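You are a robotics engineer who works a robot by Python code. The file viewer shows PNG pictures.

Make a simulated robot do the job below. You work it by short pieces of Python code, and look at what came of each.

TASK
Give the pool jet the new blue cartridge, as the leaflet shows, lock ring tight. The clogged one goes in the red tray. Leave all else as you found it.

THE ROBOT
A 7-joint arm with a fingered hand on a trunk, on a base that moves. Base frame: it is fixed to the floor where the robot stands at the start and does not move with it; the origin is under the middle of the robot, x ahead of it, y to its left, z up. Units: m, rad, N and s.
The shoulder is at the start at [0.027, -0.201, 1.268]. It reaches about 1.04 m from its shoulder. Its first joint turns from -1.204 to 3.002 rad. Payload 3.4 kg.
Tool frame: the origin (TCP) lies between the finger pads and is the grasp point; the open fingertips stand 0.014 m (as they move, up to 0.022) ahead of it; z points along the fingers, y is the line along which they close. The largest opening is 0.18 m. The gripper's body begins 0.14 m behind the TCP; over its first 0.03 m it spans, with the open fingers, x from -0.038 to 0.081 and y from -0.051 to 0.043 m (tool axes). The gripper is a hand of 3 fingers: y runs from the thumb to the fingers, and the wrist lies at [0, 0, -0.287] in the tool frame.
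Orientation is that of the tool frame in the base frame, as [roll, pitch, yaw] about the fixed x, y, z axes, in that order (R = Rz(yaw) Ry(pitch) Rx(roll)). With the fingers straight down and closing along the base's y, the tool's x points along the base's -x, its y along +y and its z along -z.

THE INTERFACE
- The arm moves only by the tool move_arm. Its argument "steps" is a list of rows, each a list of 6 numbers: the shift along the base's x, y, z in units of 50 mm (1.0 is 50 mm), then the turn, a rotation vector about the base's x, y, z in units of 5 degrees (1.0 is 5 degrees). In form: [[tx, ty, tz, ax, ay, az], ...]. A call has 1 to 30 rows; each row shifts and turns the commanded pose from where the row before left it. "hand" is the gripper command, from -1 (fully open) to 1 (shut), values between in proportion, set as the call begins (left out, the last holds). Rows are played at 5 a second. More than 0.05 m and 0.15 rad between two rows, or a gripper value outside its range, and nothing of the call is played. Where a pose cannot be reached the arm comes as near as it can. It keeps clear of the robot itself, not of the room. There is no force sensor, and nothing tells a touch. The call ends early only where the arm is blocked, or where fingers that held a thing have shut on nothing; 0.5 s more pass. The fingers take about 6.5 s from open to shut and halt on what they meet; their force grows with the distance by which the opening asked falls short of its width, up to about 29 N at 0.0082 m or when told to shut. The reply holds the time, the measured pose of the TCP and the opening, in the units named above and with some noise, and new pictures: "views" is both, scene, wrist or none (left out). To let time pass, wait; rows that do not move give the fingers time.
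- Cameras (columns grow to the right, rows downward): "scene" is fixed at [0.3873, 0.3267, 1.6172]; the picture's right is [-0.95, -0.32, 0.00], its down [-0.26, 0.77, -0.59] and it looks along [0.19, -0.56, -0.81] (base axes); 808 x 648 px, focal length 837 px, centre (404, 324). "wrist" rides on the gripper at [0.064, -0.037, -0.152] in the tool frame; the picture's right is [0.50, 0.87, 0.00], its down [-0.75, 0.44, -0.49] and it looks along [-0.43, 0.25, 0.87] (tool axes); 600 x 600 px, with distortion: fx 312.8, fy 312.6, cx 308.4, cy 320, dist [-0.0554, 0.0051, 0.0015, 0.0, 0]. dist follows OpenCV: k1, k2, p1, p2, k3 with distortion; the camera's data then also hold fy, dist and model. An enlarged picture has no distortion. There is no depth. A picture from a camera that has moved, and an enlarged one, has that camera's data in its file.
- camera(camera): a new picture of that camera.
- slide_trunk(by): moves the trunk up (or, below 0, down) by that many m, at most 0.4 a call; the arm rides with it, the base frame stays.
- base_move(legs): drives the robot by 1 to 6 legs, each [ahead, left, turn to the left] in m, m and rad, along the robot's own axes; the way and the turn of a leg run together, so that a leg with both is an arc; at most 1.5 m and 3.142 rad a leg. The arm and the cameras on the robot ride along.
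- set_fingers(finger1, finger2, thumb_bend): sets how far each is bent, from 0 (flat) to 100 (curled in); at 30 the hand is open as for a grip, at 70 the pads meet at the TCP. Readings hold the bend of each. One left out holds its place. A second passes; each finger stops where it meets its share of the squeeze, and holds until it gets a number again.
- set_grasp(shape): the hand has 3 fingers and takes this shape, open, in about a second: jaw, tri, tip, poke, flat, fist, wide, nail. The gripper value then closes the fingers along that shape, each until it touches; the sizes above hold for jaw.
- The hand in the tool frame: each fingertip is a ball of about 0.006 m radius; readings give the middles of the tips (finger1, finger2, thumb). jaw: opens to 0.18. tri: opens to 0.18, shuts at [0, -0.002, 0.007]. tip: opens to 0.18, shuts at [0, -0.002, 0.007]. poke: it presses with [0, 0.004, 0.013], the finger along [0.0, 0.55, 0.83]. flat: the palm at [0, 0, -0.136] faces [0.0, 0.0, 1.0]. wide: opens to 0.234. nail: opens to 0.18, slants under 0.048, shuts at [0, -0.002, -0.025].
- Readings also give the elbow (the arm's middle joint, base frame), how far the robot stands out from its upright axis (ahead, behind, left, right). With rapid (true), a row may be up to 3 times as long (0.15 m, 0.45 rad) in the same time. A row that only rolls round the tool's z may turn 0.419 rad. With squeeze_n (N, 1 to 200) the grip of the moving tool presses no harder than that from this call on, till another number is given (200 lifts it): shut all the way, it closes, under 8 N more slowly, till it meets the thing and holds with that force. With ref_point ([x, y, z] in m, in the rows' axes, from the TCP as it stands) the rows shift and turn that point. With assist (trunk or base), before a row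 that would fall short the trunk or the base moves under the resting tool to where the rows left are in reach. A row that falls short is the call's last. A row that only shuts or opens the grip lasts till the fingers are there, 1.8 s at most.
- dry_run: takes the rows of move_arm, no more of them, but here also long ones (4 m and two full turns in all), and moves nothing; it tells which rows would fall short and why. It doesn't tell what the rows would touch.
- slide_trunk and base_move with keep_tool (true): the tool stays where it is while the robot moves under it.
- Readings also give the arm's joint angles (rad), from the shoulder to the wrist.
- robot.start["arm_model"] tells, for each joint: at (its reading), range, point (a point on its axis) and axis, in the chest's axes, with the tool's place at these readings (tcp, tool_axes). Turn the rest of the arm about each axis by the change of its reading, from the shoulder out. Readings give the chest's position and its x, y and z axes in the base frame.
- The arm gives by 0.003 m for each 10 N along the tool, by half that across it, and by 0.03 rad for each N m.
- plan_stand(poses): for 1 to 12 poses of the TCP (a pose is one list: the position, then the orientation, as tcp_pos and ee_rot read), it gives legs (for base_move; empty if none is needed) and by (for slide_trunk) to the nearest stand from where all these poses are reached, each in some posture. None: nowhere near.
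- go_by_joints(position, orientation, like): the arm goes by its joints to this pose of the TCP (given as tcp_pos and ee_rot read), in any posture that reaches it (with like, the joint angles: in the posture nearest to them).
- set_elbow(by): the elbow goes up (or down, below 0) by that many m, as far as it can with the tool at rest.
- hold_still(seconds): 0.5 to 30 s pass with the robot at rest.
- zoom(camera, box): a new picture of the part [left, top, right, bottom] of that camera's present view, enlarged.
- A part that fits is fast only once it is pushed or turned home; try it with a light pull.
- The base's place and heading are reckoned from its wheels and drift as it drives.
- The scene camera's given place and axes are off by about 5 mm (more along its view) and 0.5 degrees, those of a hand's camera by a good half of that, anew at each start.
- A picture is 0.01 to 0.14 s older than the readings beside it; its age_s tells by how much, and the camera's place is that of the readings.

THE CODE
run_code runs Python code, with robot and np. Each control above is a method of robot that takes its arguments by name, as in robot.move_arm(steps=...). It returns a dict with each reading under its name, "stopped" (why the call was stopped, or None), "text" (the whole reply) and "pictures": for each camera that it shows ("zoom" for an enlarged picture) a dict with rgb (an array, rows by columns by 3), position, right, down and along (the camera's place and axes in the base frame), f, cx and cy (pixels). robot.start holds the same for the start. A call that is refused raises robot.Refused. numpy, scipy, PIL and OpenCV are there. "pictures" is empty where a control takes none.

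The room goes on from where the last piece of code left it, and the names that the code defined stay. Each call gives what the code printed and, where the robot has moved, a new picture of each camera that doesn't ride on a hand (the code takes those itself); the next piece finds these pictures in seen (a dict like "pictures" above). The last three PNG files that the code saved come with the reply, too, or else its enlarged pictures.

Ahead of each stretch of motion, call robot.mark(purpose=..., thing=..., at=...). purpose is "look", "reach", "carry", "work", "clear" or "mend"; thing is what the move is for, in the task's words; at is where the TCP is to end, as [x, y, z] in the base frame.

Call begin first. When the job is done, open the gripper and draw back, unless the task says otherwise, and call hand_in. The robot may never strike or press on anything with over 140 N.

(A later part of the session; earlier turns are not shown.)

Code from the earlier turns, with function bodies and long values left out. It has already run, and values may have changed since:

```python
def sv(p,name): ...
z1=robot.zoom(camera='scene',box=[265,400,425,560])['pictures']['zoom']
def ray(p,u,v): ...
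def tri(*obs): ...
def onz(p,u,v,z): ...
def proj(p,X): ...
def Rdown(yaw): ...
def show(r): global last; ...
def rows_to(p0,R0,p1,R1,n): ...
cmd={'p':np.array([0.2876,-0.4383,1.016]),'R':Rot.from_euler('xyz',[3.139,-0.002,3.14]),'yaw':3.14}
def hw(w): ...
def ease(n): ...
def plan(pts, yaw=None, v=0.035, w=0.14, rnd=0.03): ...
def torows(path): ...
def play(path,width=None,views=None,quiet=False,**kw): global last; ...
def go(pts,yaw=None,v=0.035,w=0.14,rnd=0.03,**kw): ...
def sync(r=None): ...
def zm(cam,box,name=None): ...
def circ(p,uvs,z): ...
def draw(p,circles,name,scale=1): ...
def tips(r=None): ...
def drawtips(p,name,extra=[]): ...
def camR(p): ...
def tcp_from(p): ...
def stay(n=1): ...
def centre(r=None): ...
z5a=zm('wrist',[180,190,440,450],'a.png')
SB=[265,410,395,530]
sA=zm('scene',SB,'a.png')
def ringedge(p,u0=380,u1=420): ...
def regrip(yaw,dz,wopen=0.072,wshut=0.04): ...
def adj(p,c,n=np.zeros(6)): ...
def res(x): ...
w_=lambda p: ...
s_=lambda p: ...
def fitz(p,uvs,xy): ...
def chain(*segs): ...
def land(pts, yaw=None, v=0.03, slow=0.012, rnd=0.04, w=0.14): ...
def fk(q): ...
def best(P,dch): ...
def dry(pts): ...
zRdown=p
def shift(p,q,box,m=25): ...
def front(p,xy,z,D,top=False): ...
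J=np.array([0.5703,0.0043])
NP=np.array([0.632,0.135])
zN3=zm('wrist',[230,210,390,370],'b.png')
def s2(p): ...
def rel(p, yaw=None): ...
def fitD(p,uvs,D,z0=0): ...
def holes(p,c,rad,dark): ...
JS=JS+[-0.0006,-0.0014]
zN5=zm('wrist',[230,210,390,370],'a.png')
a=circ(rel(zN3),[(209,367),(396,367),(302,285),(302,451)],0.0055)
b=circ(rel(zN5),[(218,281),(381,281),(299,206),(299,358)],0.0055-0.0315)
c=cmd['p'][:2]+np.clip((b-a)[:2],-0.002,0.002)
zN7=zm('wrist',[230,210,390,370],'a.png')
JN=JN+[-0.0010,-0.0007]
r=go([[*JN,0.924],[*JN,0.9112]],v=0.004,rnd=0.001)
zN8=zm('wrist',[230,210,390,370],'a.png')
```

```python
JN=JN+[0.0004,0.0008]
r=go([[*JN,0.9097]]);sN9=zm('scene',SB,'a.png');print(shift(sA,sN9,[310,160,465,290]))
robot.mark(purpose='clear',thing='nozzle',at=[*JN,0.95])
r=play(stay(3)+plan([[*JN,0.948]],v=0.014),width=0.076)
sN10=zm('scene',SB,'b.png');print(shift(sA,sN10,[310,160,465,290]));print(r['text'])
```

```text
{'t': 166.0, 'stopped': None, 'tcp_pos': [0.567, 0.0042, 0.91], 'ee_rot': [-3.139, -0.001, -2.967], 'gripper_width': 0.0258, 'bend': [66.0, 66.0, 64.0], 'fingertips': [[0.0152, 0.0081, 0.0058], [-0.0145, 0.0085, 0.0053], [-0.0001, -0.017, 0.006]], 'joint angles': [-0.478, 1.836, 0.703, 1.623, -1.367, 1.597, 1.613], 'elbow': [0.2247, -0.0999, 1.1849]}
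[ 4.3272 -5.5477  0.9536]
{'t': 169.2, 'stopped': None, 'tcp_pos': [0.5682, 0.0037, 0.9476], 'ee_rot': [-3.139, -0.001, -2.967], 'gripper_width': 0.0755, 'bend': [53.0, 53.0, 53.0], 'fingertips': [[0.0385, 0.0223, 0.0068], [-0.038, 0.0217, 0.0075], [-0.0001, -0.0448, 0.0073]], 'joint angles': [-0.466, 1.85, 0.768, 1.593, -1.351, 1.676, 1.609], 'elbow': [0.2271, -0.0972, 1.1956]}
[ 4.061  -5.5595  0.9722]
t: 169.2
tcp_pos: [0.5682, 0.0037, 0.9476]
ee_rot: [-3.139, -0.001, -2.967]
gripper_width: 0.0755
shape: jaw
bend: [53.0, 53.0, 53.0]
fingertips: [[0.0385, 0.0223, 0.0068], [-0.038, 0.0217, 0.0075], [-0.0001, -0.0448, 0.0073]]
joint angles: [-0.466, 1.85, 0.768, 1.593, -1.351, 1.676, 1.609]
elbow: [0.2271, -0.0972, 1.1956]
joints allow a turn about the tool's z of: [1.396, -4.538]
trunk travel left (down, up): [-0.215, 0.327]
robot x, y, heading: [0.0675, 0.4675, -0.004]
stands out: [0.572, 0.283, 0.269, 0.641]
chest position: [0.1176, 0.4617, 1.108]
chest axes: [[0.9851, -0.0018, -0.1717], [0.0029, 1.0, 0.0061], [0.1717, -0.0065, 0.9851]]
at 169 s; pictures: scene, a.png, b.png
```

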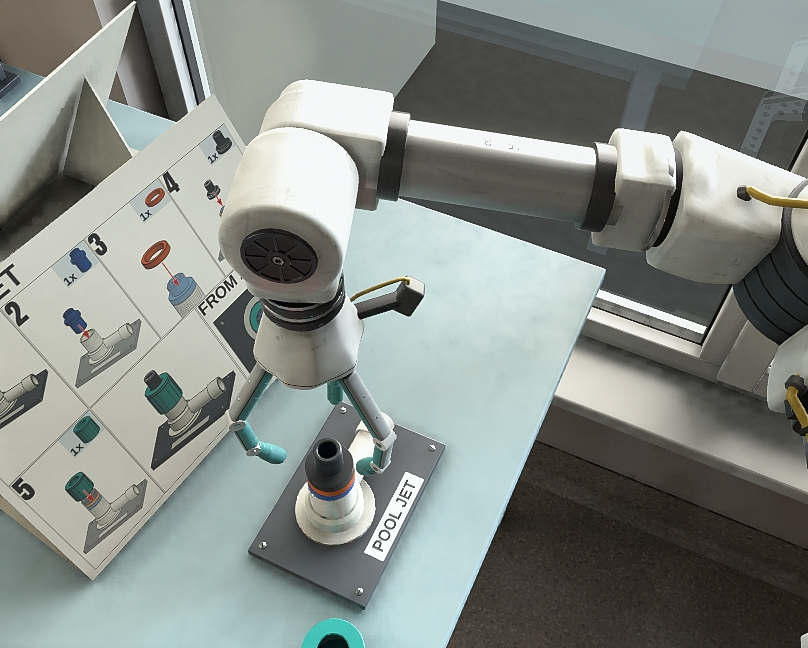

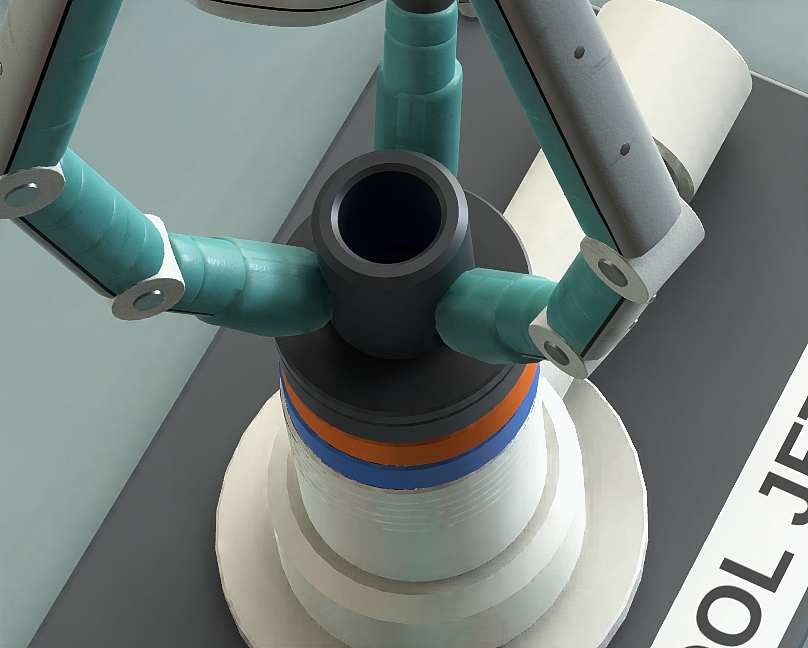

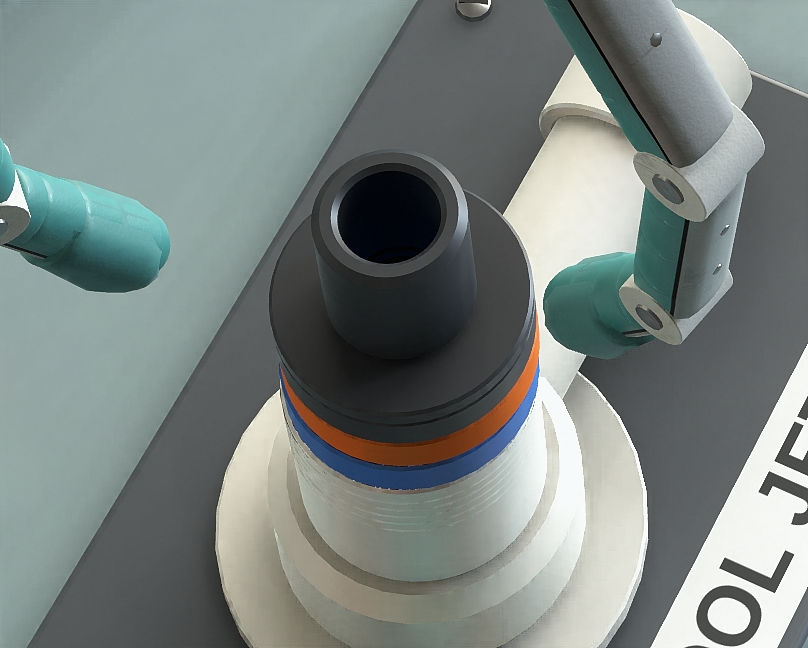

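```python
c=np.array([0.5126,0.1505])
robot.mark(purpose='reach',thing='lock ring',at=[*c,0.82])
path=plan([[*c,0.948],[*c,0.862]],yaw=5.41,v=0.03,w=0.148,rnd=0.04)
print(robot.dry_run(steps=torows(path))['text'])
r=play(path,views='wrist')
zR1=zm('wrist',[210,190,410,390],'a.png')
```

```text
every row is in reach
fingertips at the last pose, as now bent (base frame): [[0.519, 0.108, 0.855], [0.471, 0.166, 0.855], [0.546, 0.179, 0.855]]
{'t': 173.0, 'stopped': None, 'tcp_pos': [0.5118, 0.1509, 0.8621], 'ee_rot': [3.141, 0.003, -0.881], 'gripper_width': 0.0755, 'bend': [53.0, 53.0, 53.0], 'fingertips': [[0.0385, 0.0223, 0.0068], [-0.038, 0.0217, 0.0075], [-0.0001, -0.0448, 0.0073]], 'joint angles': [-0.651, 1.892, 0.819, 2.021, -1.389, 1.454, -0.017], 'elbow': [0.252, -0.0929, 1.1901]}
at 173 s; pictures: scene, a.png
```

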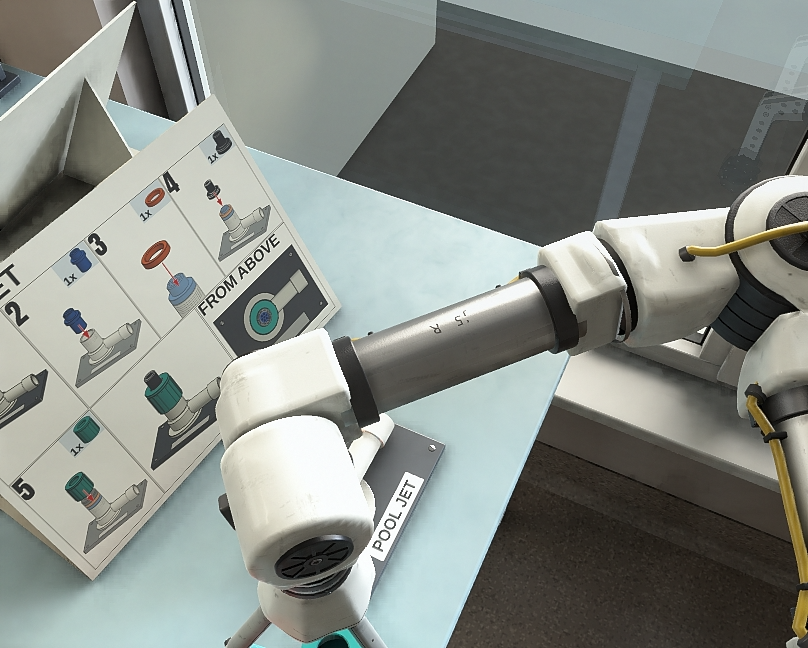

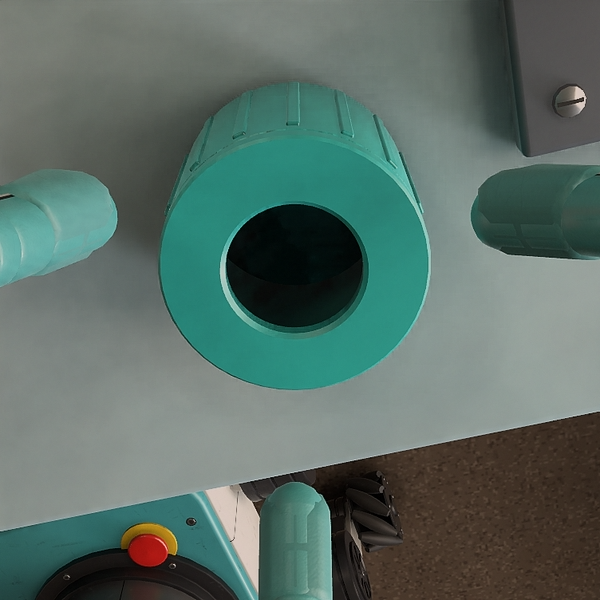

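```python
a=fitD(rel(zRdown),[(173,362),(427,362),(300,247),(300,475),(210,443),(390,443)],0.0583);b=fitD(rel(zR1),[(159,262),(431,262),(295,133),(295,390),(199,354),(391,354)],0.0583,-0.03);print(a,b)
c=cmd['p'][:2]+np.clip((b-a)[:2],-0.002,0.002)
r=go([[*c,0.8195]],v=0.014,width=0.071)
r=play(stay(1),width=0.04,squeeze_n=200);centre()
zR2=zm('wrist',[210,190,410,390],'c.png')
JR=np.array([0.5696,0.0035])
if 0.049<r['gripper_width']<0.058:
    robot.mark(purpose='carry',thing='lock ring',at=[*JR,0.893])
    path=plan([[*c,0.985],[*JR,0.985],[*JR,0.969]],yaw=7.55,v=0.03,w=0.148,rnd=0.03)
    d=robot.dry_run(steps=torows(path))['text'];print(d)
    if d.startswith('every'): r=play(path,views='wrist');centre()
zR3=zm('wrist',[210,190,410,390],'a.png');sR3=zm('scene',[255,380,405,530],'b.png')
```

```text
[ 0.0013 -0.0019  0.0103] [ 0.0015 -0.0011 -0.0315]
{'t': 174.4, 'stopped': None, 'tcp_pos': [0.5119, 0.1521, 0.8199], 'ee_rot': [3.139, 0.003, -0.881], 'gripper_width': 0.071, 'bend': [54.0, 55.0, 54.0], 'fingertips': [[0.0369, 0.0206, 0.0076], [-0.0363, 0.0195, 0.0066], [-0.0003, -0.0425, 0.0072]], 'joint angles': [-0.735, 1.895, 0.798, 2.026, -1.449, 1.368, -0.003], 'elbow': [0.2606, -0.0926, 1.18]}
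{'t': 175.6, 'stopped': None, 'tcp_pos': [0.5117, 0.1518, 0.8195], 'ee_rot': [3.141, 0.003, -0.881], 'gripper_width': 0.0535, 'bend': [59.0, 59.0, 58.0], 'fingertips': [[0.0264, 0.0181, 0.0061], [-0.026, 0.0172, 0.007], [-0.0006, -0.0298, 0.0051]], 'joint angles': [-0.735, 1.894, 0.798, 2.028, -1.45, 1.368, -0.003], 'elbow': [0.2592, -0.0889, 1.1771]}
centre tool [0.0005 0.0011] base off [-0.0006 -0.0011] abs [0.5111 0.1507] D 0.0499
every row is in reach
fingertips at the last pose, as now bent (base frame): [[0.593, 0.024, 0.963], [0.577, -0.027, 0.962], [0.54, 0.013, 0.964]]
{'t': 179.7, 'stopped': None, 'tcp_pos': [0.5686, 0.0041, 0.9688], 'ee_rot': [-3.139, 0.001, 1.26], 'gripper_width': 0.0535, 'bend': [59.0, 59.0, 58.0], 'fingertips': [[0.0275, 0.0172, 0.0056], [-0.0263, 0.0176, 0.0059], [-0.0006, -0.0298, 0.0051]], 'joint angles': [-0.565, 1.843, 0.946, 1.564, -1.372, 1.761, -2.618], 'elbow': [0.2352, -0.0956, 1.1888]}
centre tool [0.0005 0.0015] base off [0.0015 0.    ] abs [0.5701 0.0041] D 0.0505
at 180 s; pictures: scene, c.png, a.png, b.png
```

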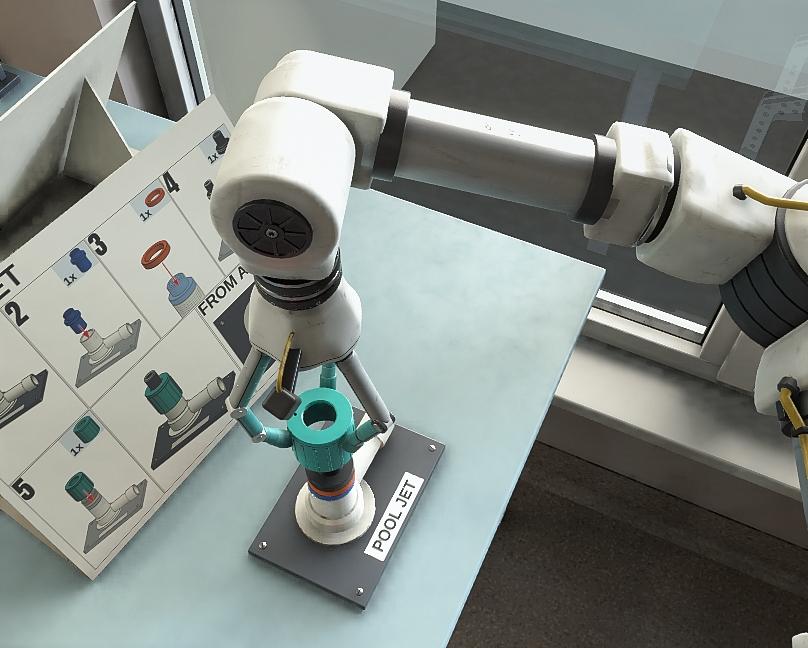

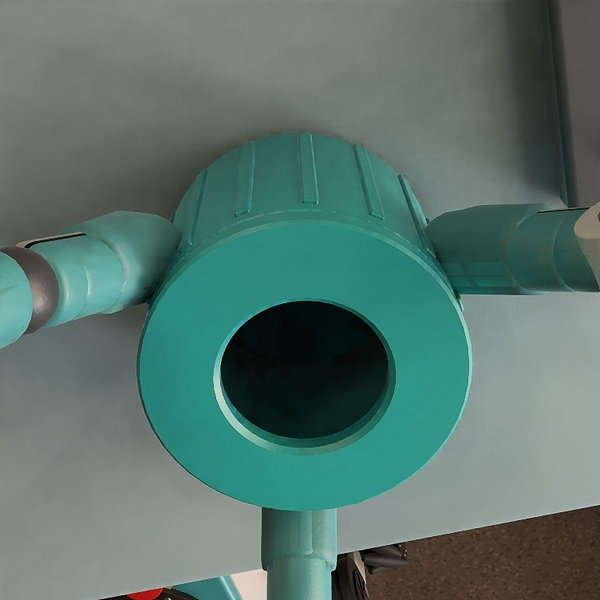

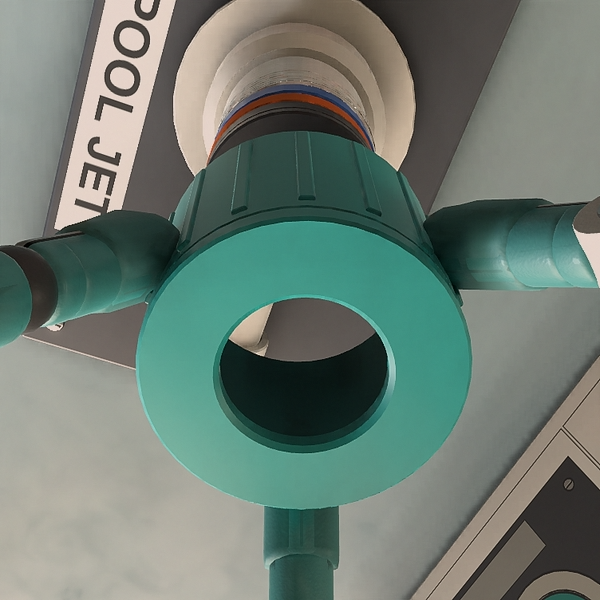

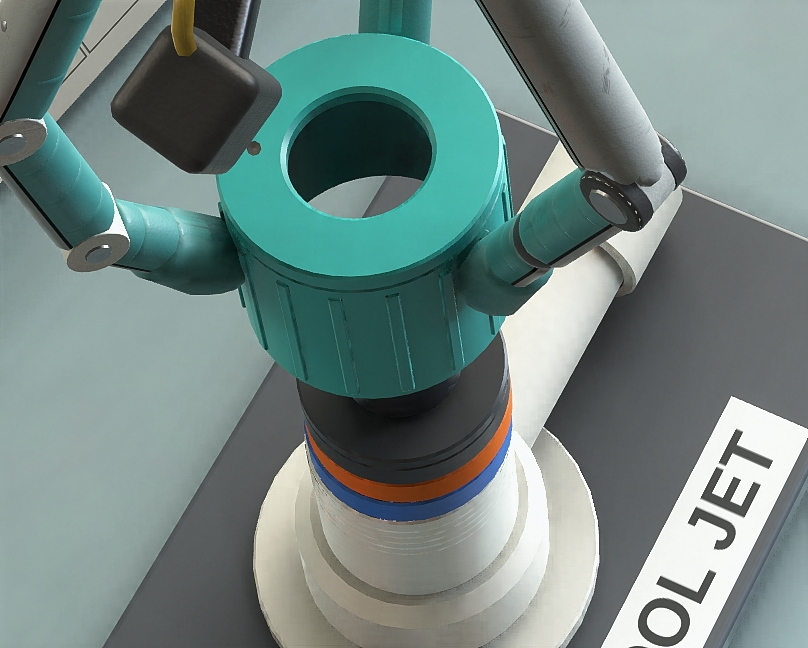

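```python
top=fitD(rel(zR3),[(136,365),(472,365),(305,216),(305,510),(185,466),(424,466)],0.0583);print('ring top rel',top)
print('ref ring top rel',fitD(rel(z5a,2.42),[(171,281),(429,281),(300,161),(210,358),(390,358)],0.0583))
print('body flange rel',circ(rel(zR3),[(173,100),(415,100),(205,20),(383,22),(195,172),(396,170)],0.792-0.969))
print('ref body flange rel',circ(rel(z5a,2.42),[(178,117),(419,117),(298,16),(212,46),(384,46)],0.792-0.883))
for z in [0.979,0.981]: print(z,circ(s2(sR3),[(502,158),(360,33),(360,279),(218,180),(258,243),(462,243)],z),circ(s2(sR3),[(281,152),(437,152),(359,86),(359,219)],z+0.001))
print('axis',circ(s2(z1),[(214,255),(338,146),(463,258),(338,368)],0.8947))
print('bottom',circ(s2(sR3),[(268,352),(310,385),(372,398),(430,388),(485,350)],0.929))
```

```text
ring top rel [ 0.0022 -0.0002  0.0108]
ref ring top rel [-0.0004  0.0014  0.0119]
body flange rel [0.     0.0029 0.0843 0.0002]
ref body flange rel [-0.0019  0.0018  0.0857  0.0005]
0.979 [0.5725 0.002  0.0579 0.0004] [0.5729 0.0023 0.0314 0.0001]
0.981 [0.5719 0.003  0.0577 0.0004] [0.5723 0.0033 0.0313 0.0001]
axis [0.5696 0.0044 0.0586 0.0002]
bottom [0.5721 0.0025 0.0588 0.0001]
at 180 s; pictures: none, as the robot has not moved
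```

```python
JR=JR+[-0.0023,0.0018]
r=go([[*JR,0.962],[*JR,0.936]],v=0.008,rnd=0.003);centre()
zR4=zm('wrist',[210,190,410,390],'a.png');sR4=zm('scene',[255,380,405,530],'b.png')
```

```text
{'t': 181.5, 'stopped': None, 'tcp_pos': [0.5656, 0.0051, 0.9366], 'ee_rot': [-3.139, 0.001, 1.26], 'gripper_width': 0.0535, 'bend': [59.0, 59.0, 58.0], 'fingertips': [[0.027, 0.016, 0.0072], [-0.0271, 0.0154, 0.0064], [-0.0006, -0.0298, 0.0051]], 'joint angles': [-0.588, 1.813, 0.913, 1.611, -1.395, 1.702, -2.602], 'elbow': [0.2293, -0.0991, 1.1763]}
centre tool [0.0001 0.001 ] base off [ 0.001  -0.0002] abs [0.5666 0.0049] D 0.0496
at 182 s; pictures: scene, a.png, b.png
```

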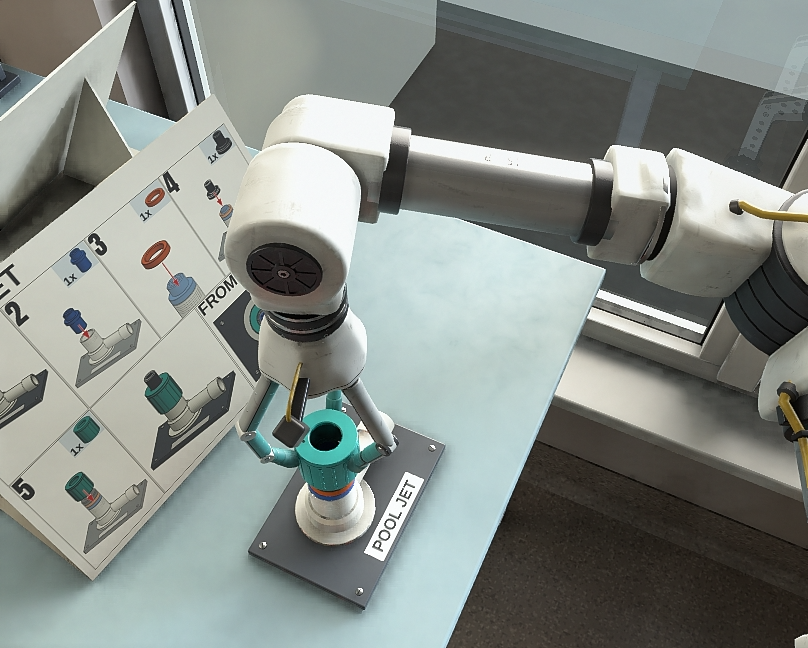

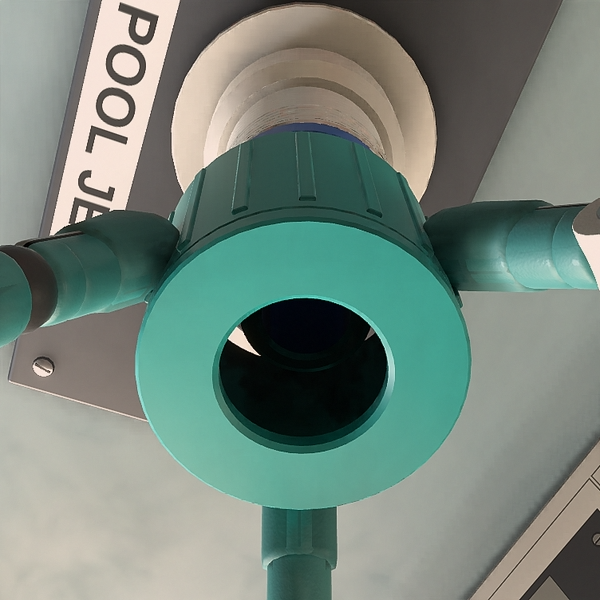

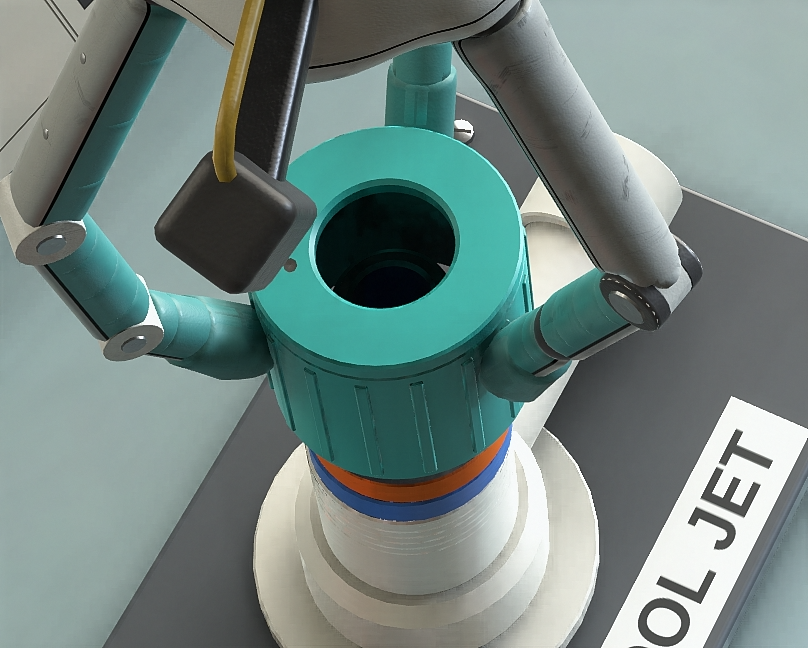

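```python
q=circ(s2(sR4),[(524,246),(386,126),(386,367),(248,275),(288,331),(484,331)],0.947);print(q,circ(s2(sR4),[(309,243),(461,243),(385,178),(385,309)],0.948))
print('body flange rel',circ(rel(zR4),[(171,135),(437,135),(304,4),(210,42),(398,42)],0.792-0.9365))
JR=JR+np.clip(0.7*(np.array([0.5696,0.0042])-q[:2]),-0.001,0.001);print(JR)
r=go([[*JR,0.933],[*JR,0.897]],v=0.005,rnd=0.001);centre()
zR5=zm('wrist',[210,190,410,390],'a.png');sR5=zm('scene',SB,'b.png');print(ringedge(sR5),shift(sA,sR5,[320,170,455,275]))
```

```text
[0.5686 0.0041 0.0577 0.0005] [0.5688 0.0045 0.0315 0.0002]
body flange rel [ 0.0038 -0.0001  0.0854  0.0001]
[0.568  0.0054]
{'t': 184.2, 'stopped': None, 'tcp_pos': [0.5686, 0.0062, 0.8989], 'ee_rot': [-3.139, 0.001, 1.26], 'gripper_width': 0.0531, 'bend': [59.0, 59.0, 58.0], 'fingertips': [[0.0268, 0.0162, 0.0058], [-0.0271, 0.0154, 0.0064], [0.0004, -0.0312, 0.0051]], 'joint angles': [-0.674, 1.794, 0.923, 1.63, -1.426, 1.63, -2.597], 'elbow': [0.228, -0.1027, 1.1648]}
centre tool [0.0001 0.    ] base off [0.0001 0.0001] abs [0.5687 0.0063] D 0.0505
527.010962065484 [4.0941 5.1924 0.9922]
at 184 s; pictures: scene, a.png, b.png
```

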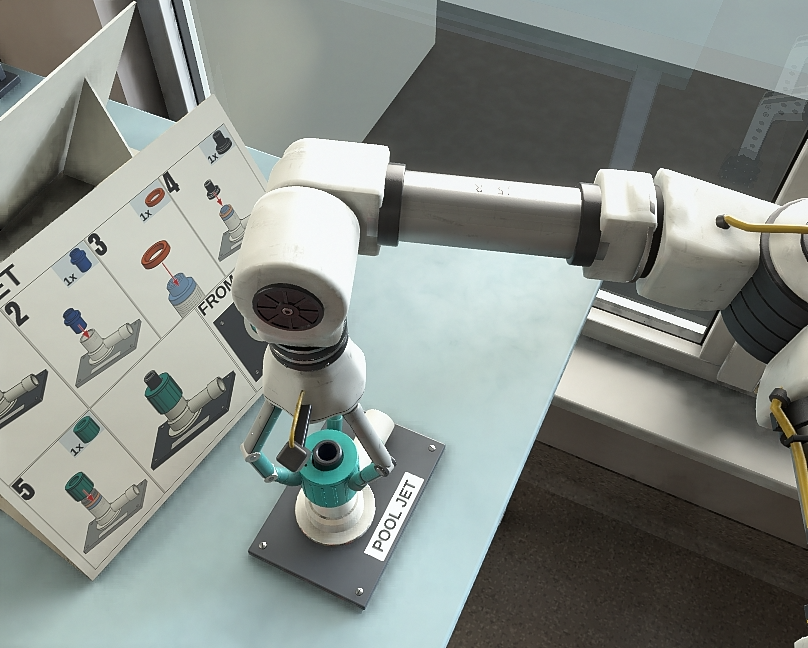

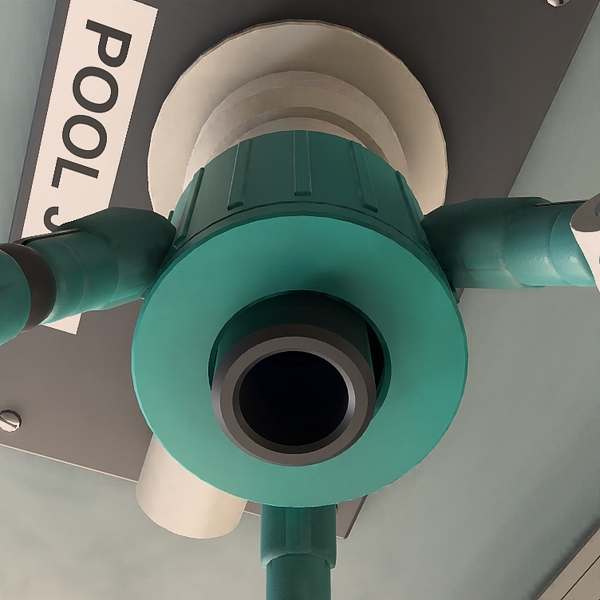

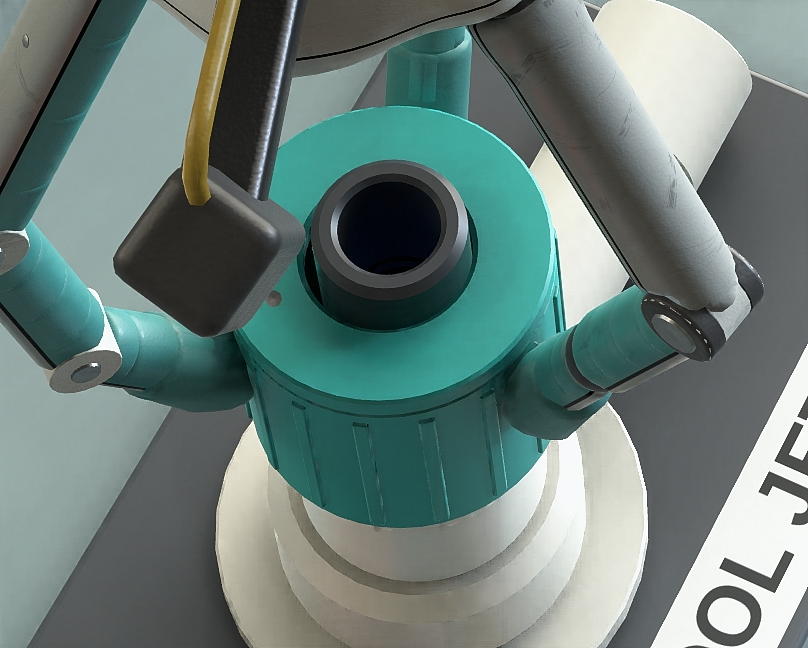

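```python
JR=JR+[0,-0.0007]
r=go([[*JR,0.8912]],v=0.003);centre()
zR6=zm('wrist',[210,190,410,390],'a.png');sR6=zm('scene',SB,'b.png');print(ringedge(sR6),shift(sA,sR6,[320,170,455,275]))
```

```text
{'t': 184.9, 'stopped': None, 'tcp_pos': [0.5686, 0.0046, 0.8931], 'ee_rot': [-3.14, 0.0, 1.258], 'gripper_width': 0.0533, 'bend': [59.0, 59.0, 58.0], 'fingertips': [[0.0268, 0.0162, 0.0058], [-0.0271, 0.0154, 0.0064], [0.0, -0.0297, 0.0068]], 'joint angles': [-0.679, 1.791, 0.916, 1.634, -1.429, 1.618, -2.595], 'elbow': [0.2277, -0.1054, 1.1628]}
centre tool [0.0001 0.001 ] base off [ 0.001  -0.0003] abs [0.5696 0.0043] D 0.0495
534.5327719298245 [3.4764 3.9409 0.98  ]
at 185 s; pictures: scene, a.png, b.png
```

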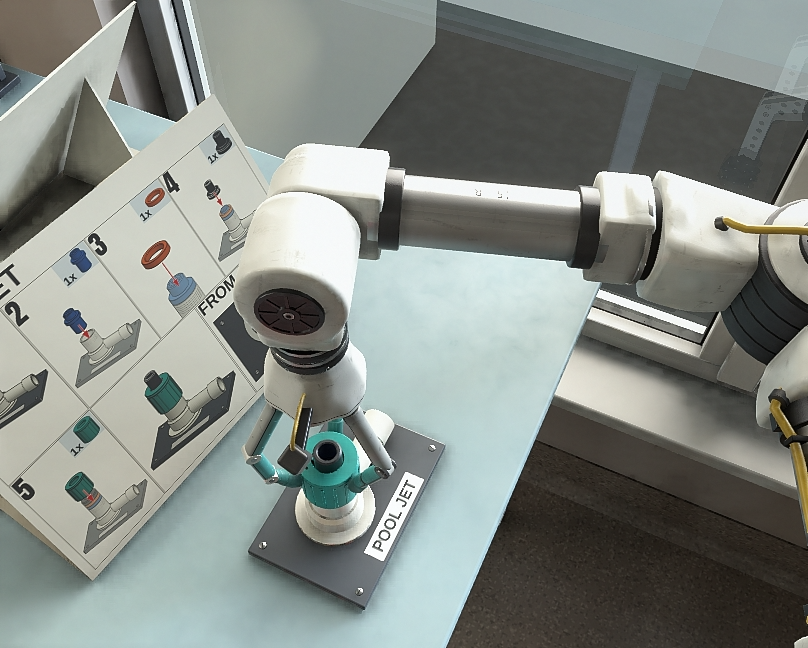

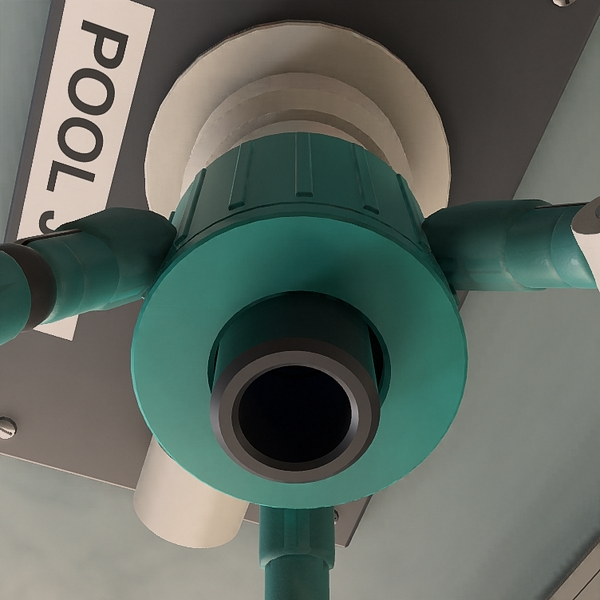

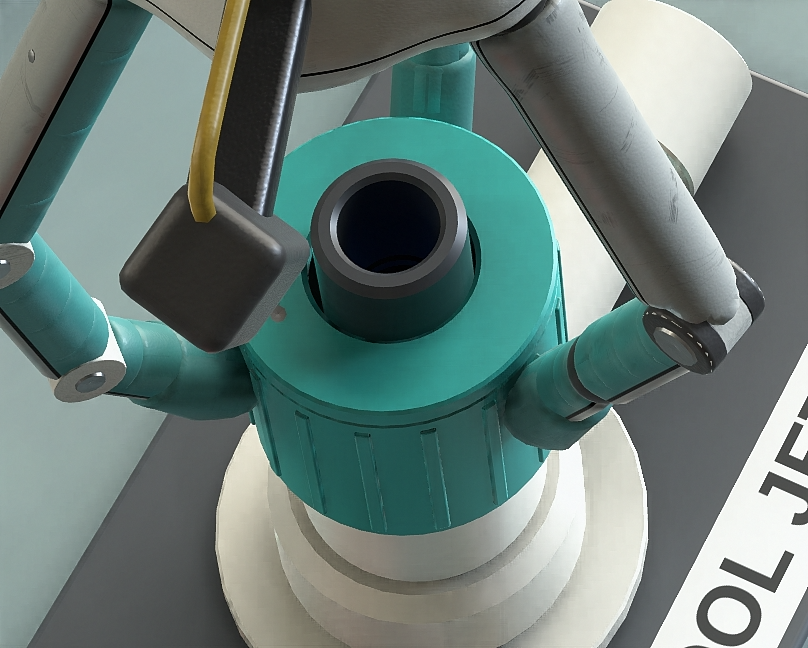

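```python
OFF=np.array([0.0003,0.001,0])
AX=cmd['p']+Rdown(cmd['yaw']).apply(OFF);print(AX)
def screw(y1,w=0.148,extra=0.0):
    y0=cmd['yaw'];z0=cmd['p'][2];path=[]
    for _,y in plan([cmd['p']+[0,0,1e-5]],yaw=y1,w=w):
        p=AX-Rdown(y).apply(OFF);p[2]=z0+(y-y0)*0.003/(2*np.pi)+extra*(y-y0)/(y1-y0);path.append((p,y))
    r=play(path);centre();return r
robot.mark(purpose='work',thing='lock ring',at=[*AX[:2],0.884])
r=screw(5.41)
zR7=zm('wrist',[210,190,410,390],'a.png');sR7=zm('scene',SB,'b.png');print(ringedge(sR7),'expected',534.53+2.14*1.06,shift(sA,sR7,[320,170,455,275]))
```

```text
[0.5691 0.0047 0.8912]
{'t': 189.0, 'stopped': None, 'tcp_pos': [0.5686, 0.0062, 0.8915], 'ee_rot': [3.141, 0.004, -0.875], 'gripper_width': 0.0534, 'bend': [59.0, 59.0, 58.0], 'fingertips': [[0.0268, 0.0162, 0.0058], [-0.0271, 0.0154, 0.0064], [0.0, -0.0319, 0.0057]], 'joint angles': [-0.642, 1.799, 0.867, 1.63, -1.414, 1.602, -0.468], 'elbow': [0.2268, -0.1034, 1.1681]}
centre tool [ 0.0001 -0.0004] base off [0.0004 0.0002] abs [0.569  0.0064] D 0.0509
536.8538076709284 expected 536.7984 [1.9065 3.8246 0.9926]
at 189 s; pictures: scene, a.png, b.png
```

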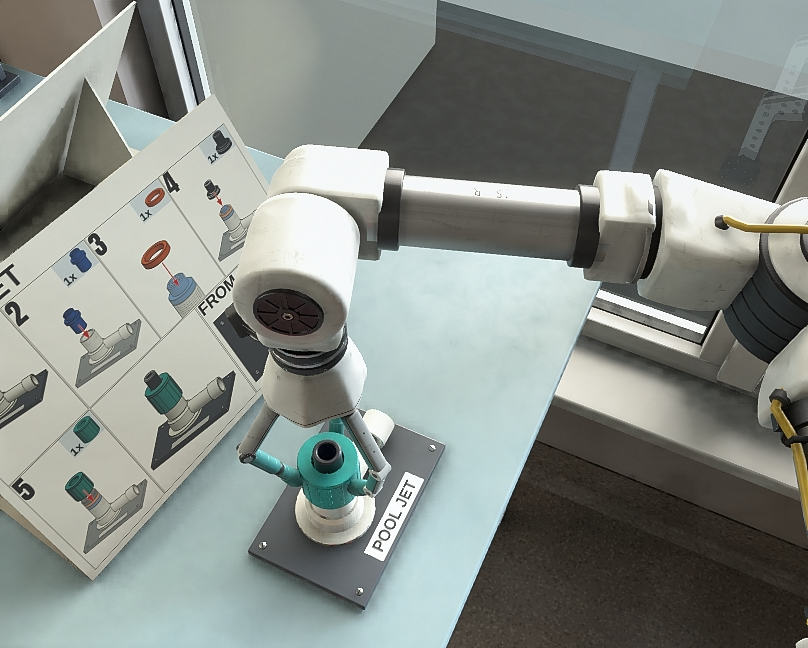

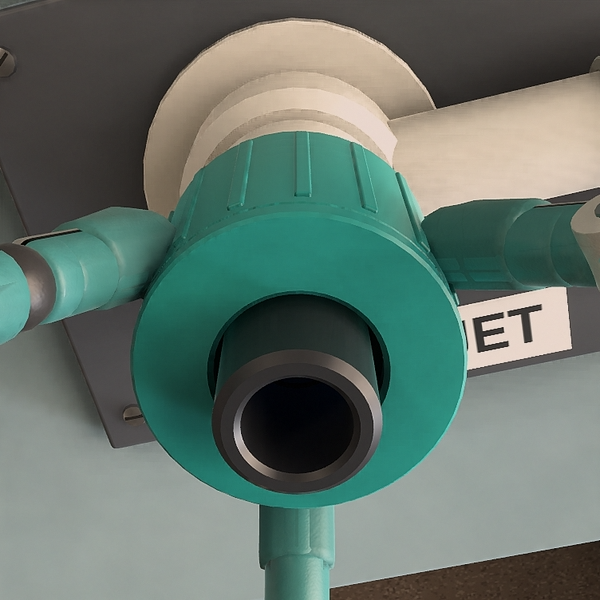

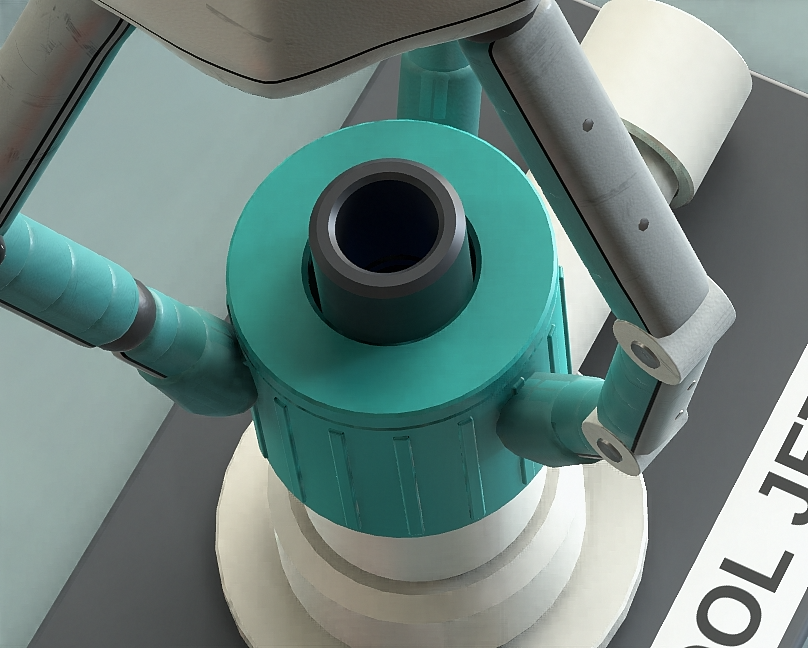

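```python
AX[:2]=[0.5692,0.0043]
r=screw(2.15,extra=0.0008)
def regrip2(yaw):
    play(stay(3),width=0.072,quiet=True)
    go([cmd['p']],yaw=yaw,w=0.40,quiet=True)
    p=AX-Rdown(yaw).apply(OFF);p[2]=cmd['p'][2]
    play([(p,yaw)]*5,width=0.04);centre()
if not r['stopped'] and 'out of reach' not in r['text']:
    regrip2(7.72)
    s_a=zm('scene',SB,'a.png');print(ringedge(s_a),'expected',534.53+5.4*1.06)
    zR8=zm('wrist',[210,190,410,390],'b.png')
```

```text
{'t': 194.4, 'stopped': None, 'tcp_pos': [0.569, 0.0042, 0.8898], 'ee_rot': [3.14, -0.006, 2.145], 'gripper_width': 0.0534, 'bend': [59.0, 59.0, 58.0], 'fingertips': [[0.0283, 0.016, 0.0053], [-0.0271, 0.0154, 0.0064], [0.0003, -0.0294, 0.0066]], 'joint angles': [-0.585, 1.803, 0.796, 1.632, -1.403, 1.585, 2.791], 'elbow': [0.2271, -0.102, 1.1718]}
centre tool [0.0008 0.0017] base off [0.001  0.0015] abs [0.57   0.0057] D 0.0501
{'t': 202.0, 'stopped': None, 'tcp_pos': [0.5675, 0.0039, 0.8894], 'ee_rot': [3.141, -0.002, 1.431], 'gripper_width': 0.0545, 'bend': [58.0, 59.0, 58.0], 'fingertips': [[0.0291, 0.0172, 0.006], [-0.0275, 0.0163, 0.0061], [-0.0002, -0.0301, 0.0051]], 'joint angles': [-0.681, 1.784, 0.915, 1.639, -1.433, 1.611, -2.768], 'elbow': [0.2283, -0.1049, 1.1624]}
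centre tool [0.001  0.0019] base off [0.002  0.0008] abs [0.5695 0.0047] D 0.052
540.3276104700254 expected 540.254
at 202 s; pictures: scene, a.png, b.png
```

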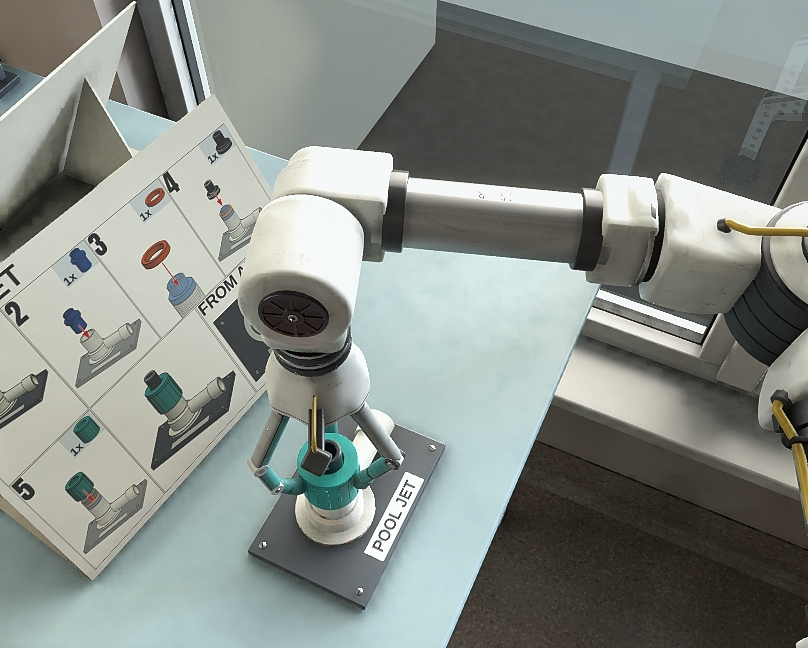

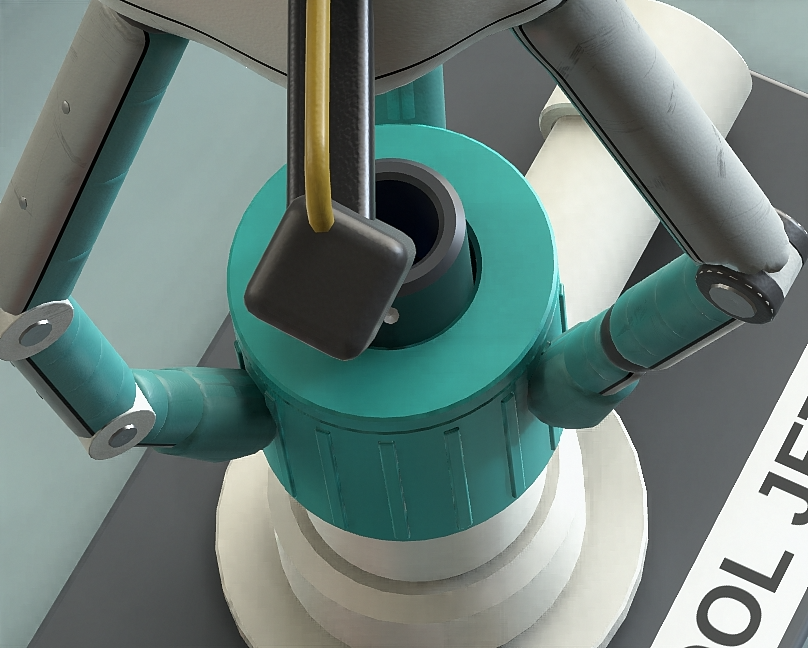

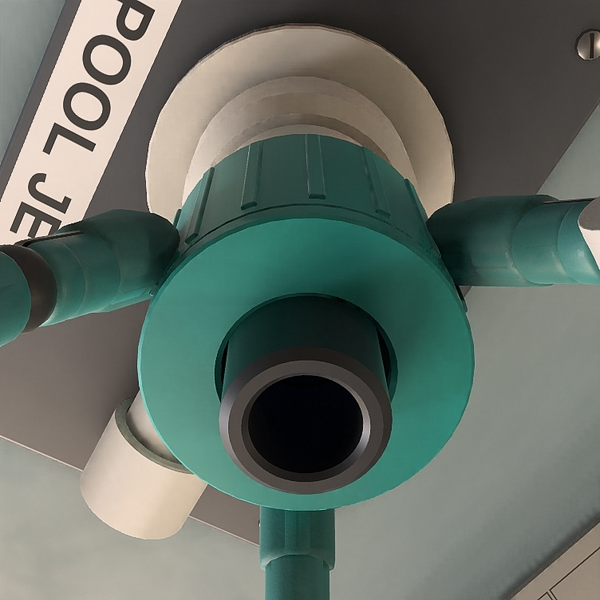

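```python
r=screw(2.15)
if not r['stopped'] and 'out of reach' not in r['text']:
    regrip2(7.72)
    s_b=zm('scene',SB,'a.png');print(ringedge(s_b),'expected',540.33+5.57*1.06)
    zR9=zm('wrist',[210,190,410,390],'b.png')
```

```text
{'t': 211.6, 'stopped': None, 'tcp_pos': [0.5681, 0.0045, 0.886], 'ee_rot': [3.139, 0.001, 2.152], 'gripper_width': 0.0544, 'bend': [58.0, 59.0, 58.0], 'fingertips': [[0.0285, 0.017, 0.0059], [-0.0275, 0.0163, 0.0061], [-0.0002, -0.0301, 0.0051]], 'joint angles': [-0.588, 1.801, 0.787, 1.639, -1.408, 1.573, 2.789], 'elbow': [0.2262, -0.1016, 1.1691]}
centre tool [0.0007 0.0017] base off [0.001  0.0015] abs [0.5691 0.006 ] D 0.0515
{'t': 218.9, 'stopped': None, 'tcp_pos': [0.5675, 0.0045, 0.8845], 'ee_rot': [-3.14, -0.002, 1.438], 'gripper_width': 0.0533, 'bend': [59.0, 59.0, 58.0], 'fingertips': [[0.0268, 0.0164, 0.0072], [-0.0267, 0.0162, 0.0063], [0.0004, -0.0297, 0.0053]], 'joint angles': [-0.668, 1.787, 0.888, 1.639, -1.429, 1.597, -2.777], 'elbow': [0.2278, -0.1046, 1.1645]}
centre tool [0.0001 0.0011] base off [ 0.0011 -0.    ] abs [0.5686 0.0045] D 0.0496
546.1895577903292 expected 546.2342
at 219 s; pictures: scene, a.png, b.png
```

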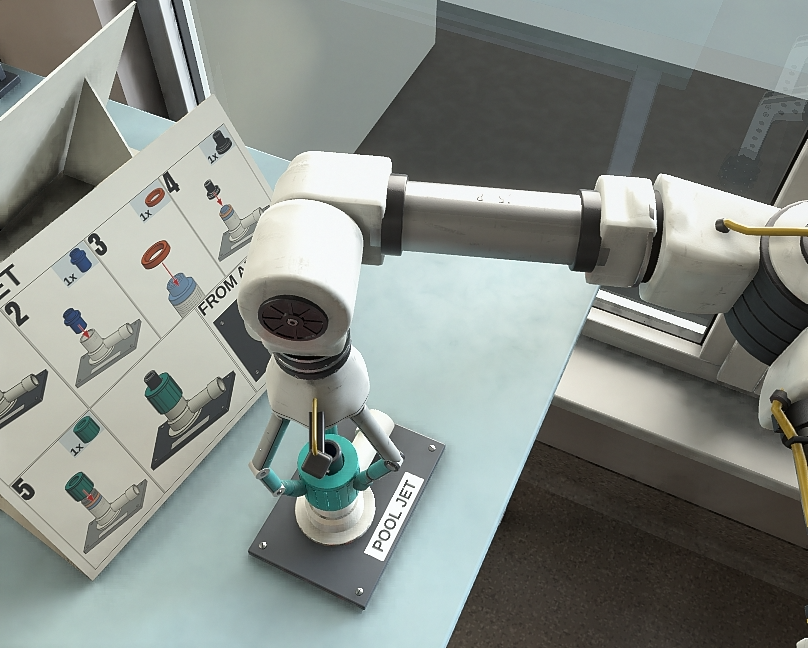

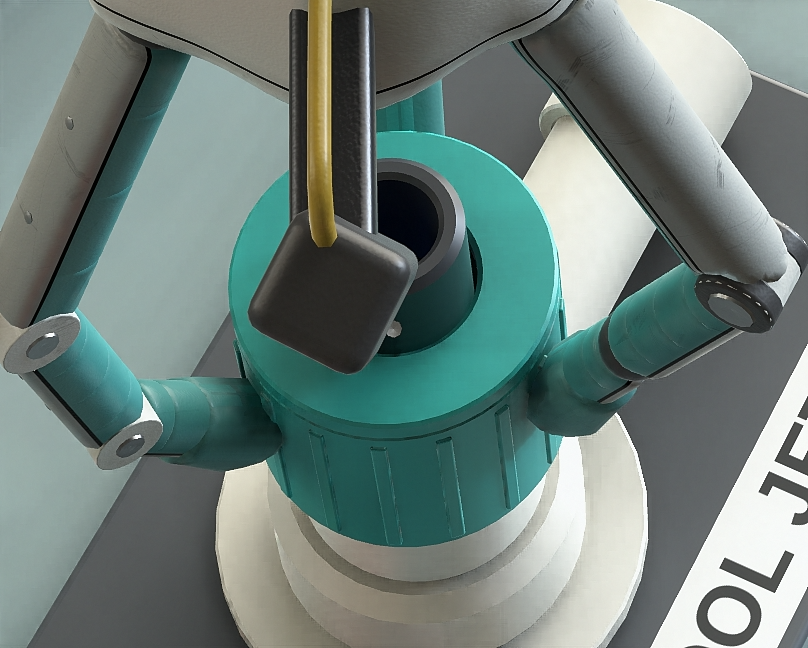

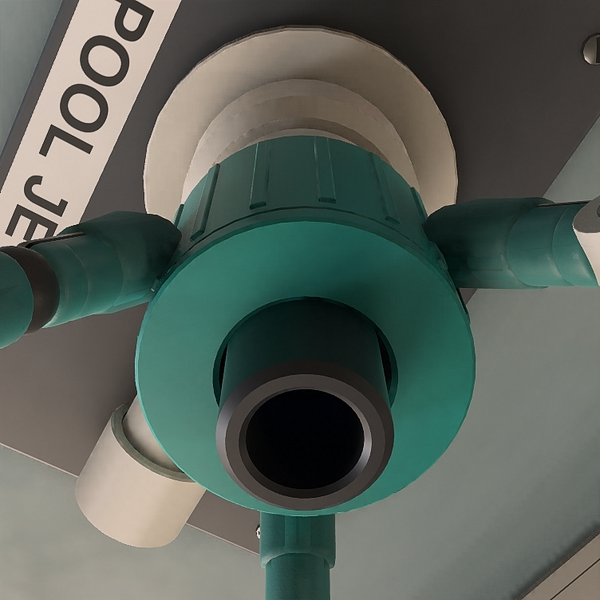

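```python
r=screw(2.15)
if not r['stopped'] and 'out of reach' not in r['text']:
    regrip2(5.85)
    s_c=zm('scene',SB,'a.png');print(ringedge(s_c),'expected',546.19+5.57*1.055)
    zR10=zm('wrist',[210,190,410,390],'b.png')
```

```text
{'t': 228.2, 'stopped': None, 'tcp_pos': [0.5672, 0.0035, 0.8822], 'ee_rot': [3.14, -0.003, 2.16], 'gripper_width': 0.0529, 'bend': [59.0, 59.0, 58.0], 'fingertips': [[0.0268, 0.0164, 0.0072], [-0.0267, 0.0162, 0.0063], [0.0004, -0.0297, 0.0053]], 'joint angles': [-0.642, 1.792, 0.838, 1.637, -1.421, 1.574, 2.782], 'elbow': [0.2269, -0.1034, 1.1668]}
centre tool [0.0001 0.0011] base off [0.0008 0.0007] abs [0.568  0.0042] D 0.0496
{'t': 233.8, 'stopped': None, 'tcp_pos': [0.5686, 0.0059, 0.8817], 'ee_rot': [3.14, -0.001, -0.432], 'gripper_width': 0.053, 'bend': [59.0, 59.0, 58.0], 'fingertips': [[0.0272, 0.0154, 0.0067], [-0.0275, 0.0164, 0.0059], [0.0003, -0.0303, 0.0064]], 'joint angles': [-0.675, 1.792, 0.885, 1.642, -1.433, 1.587, -0.901], 'elbow': [0.2303, -0.1028, 1.1671]}
centre tool [-0.0004  0.0009] base off [-0.0008 -0.0006] abs [0.5678 0.0053] D 0.0504
552.201894043371 expected 552.06635
at 234 s; pictures: scene, a.png, b.png
```

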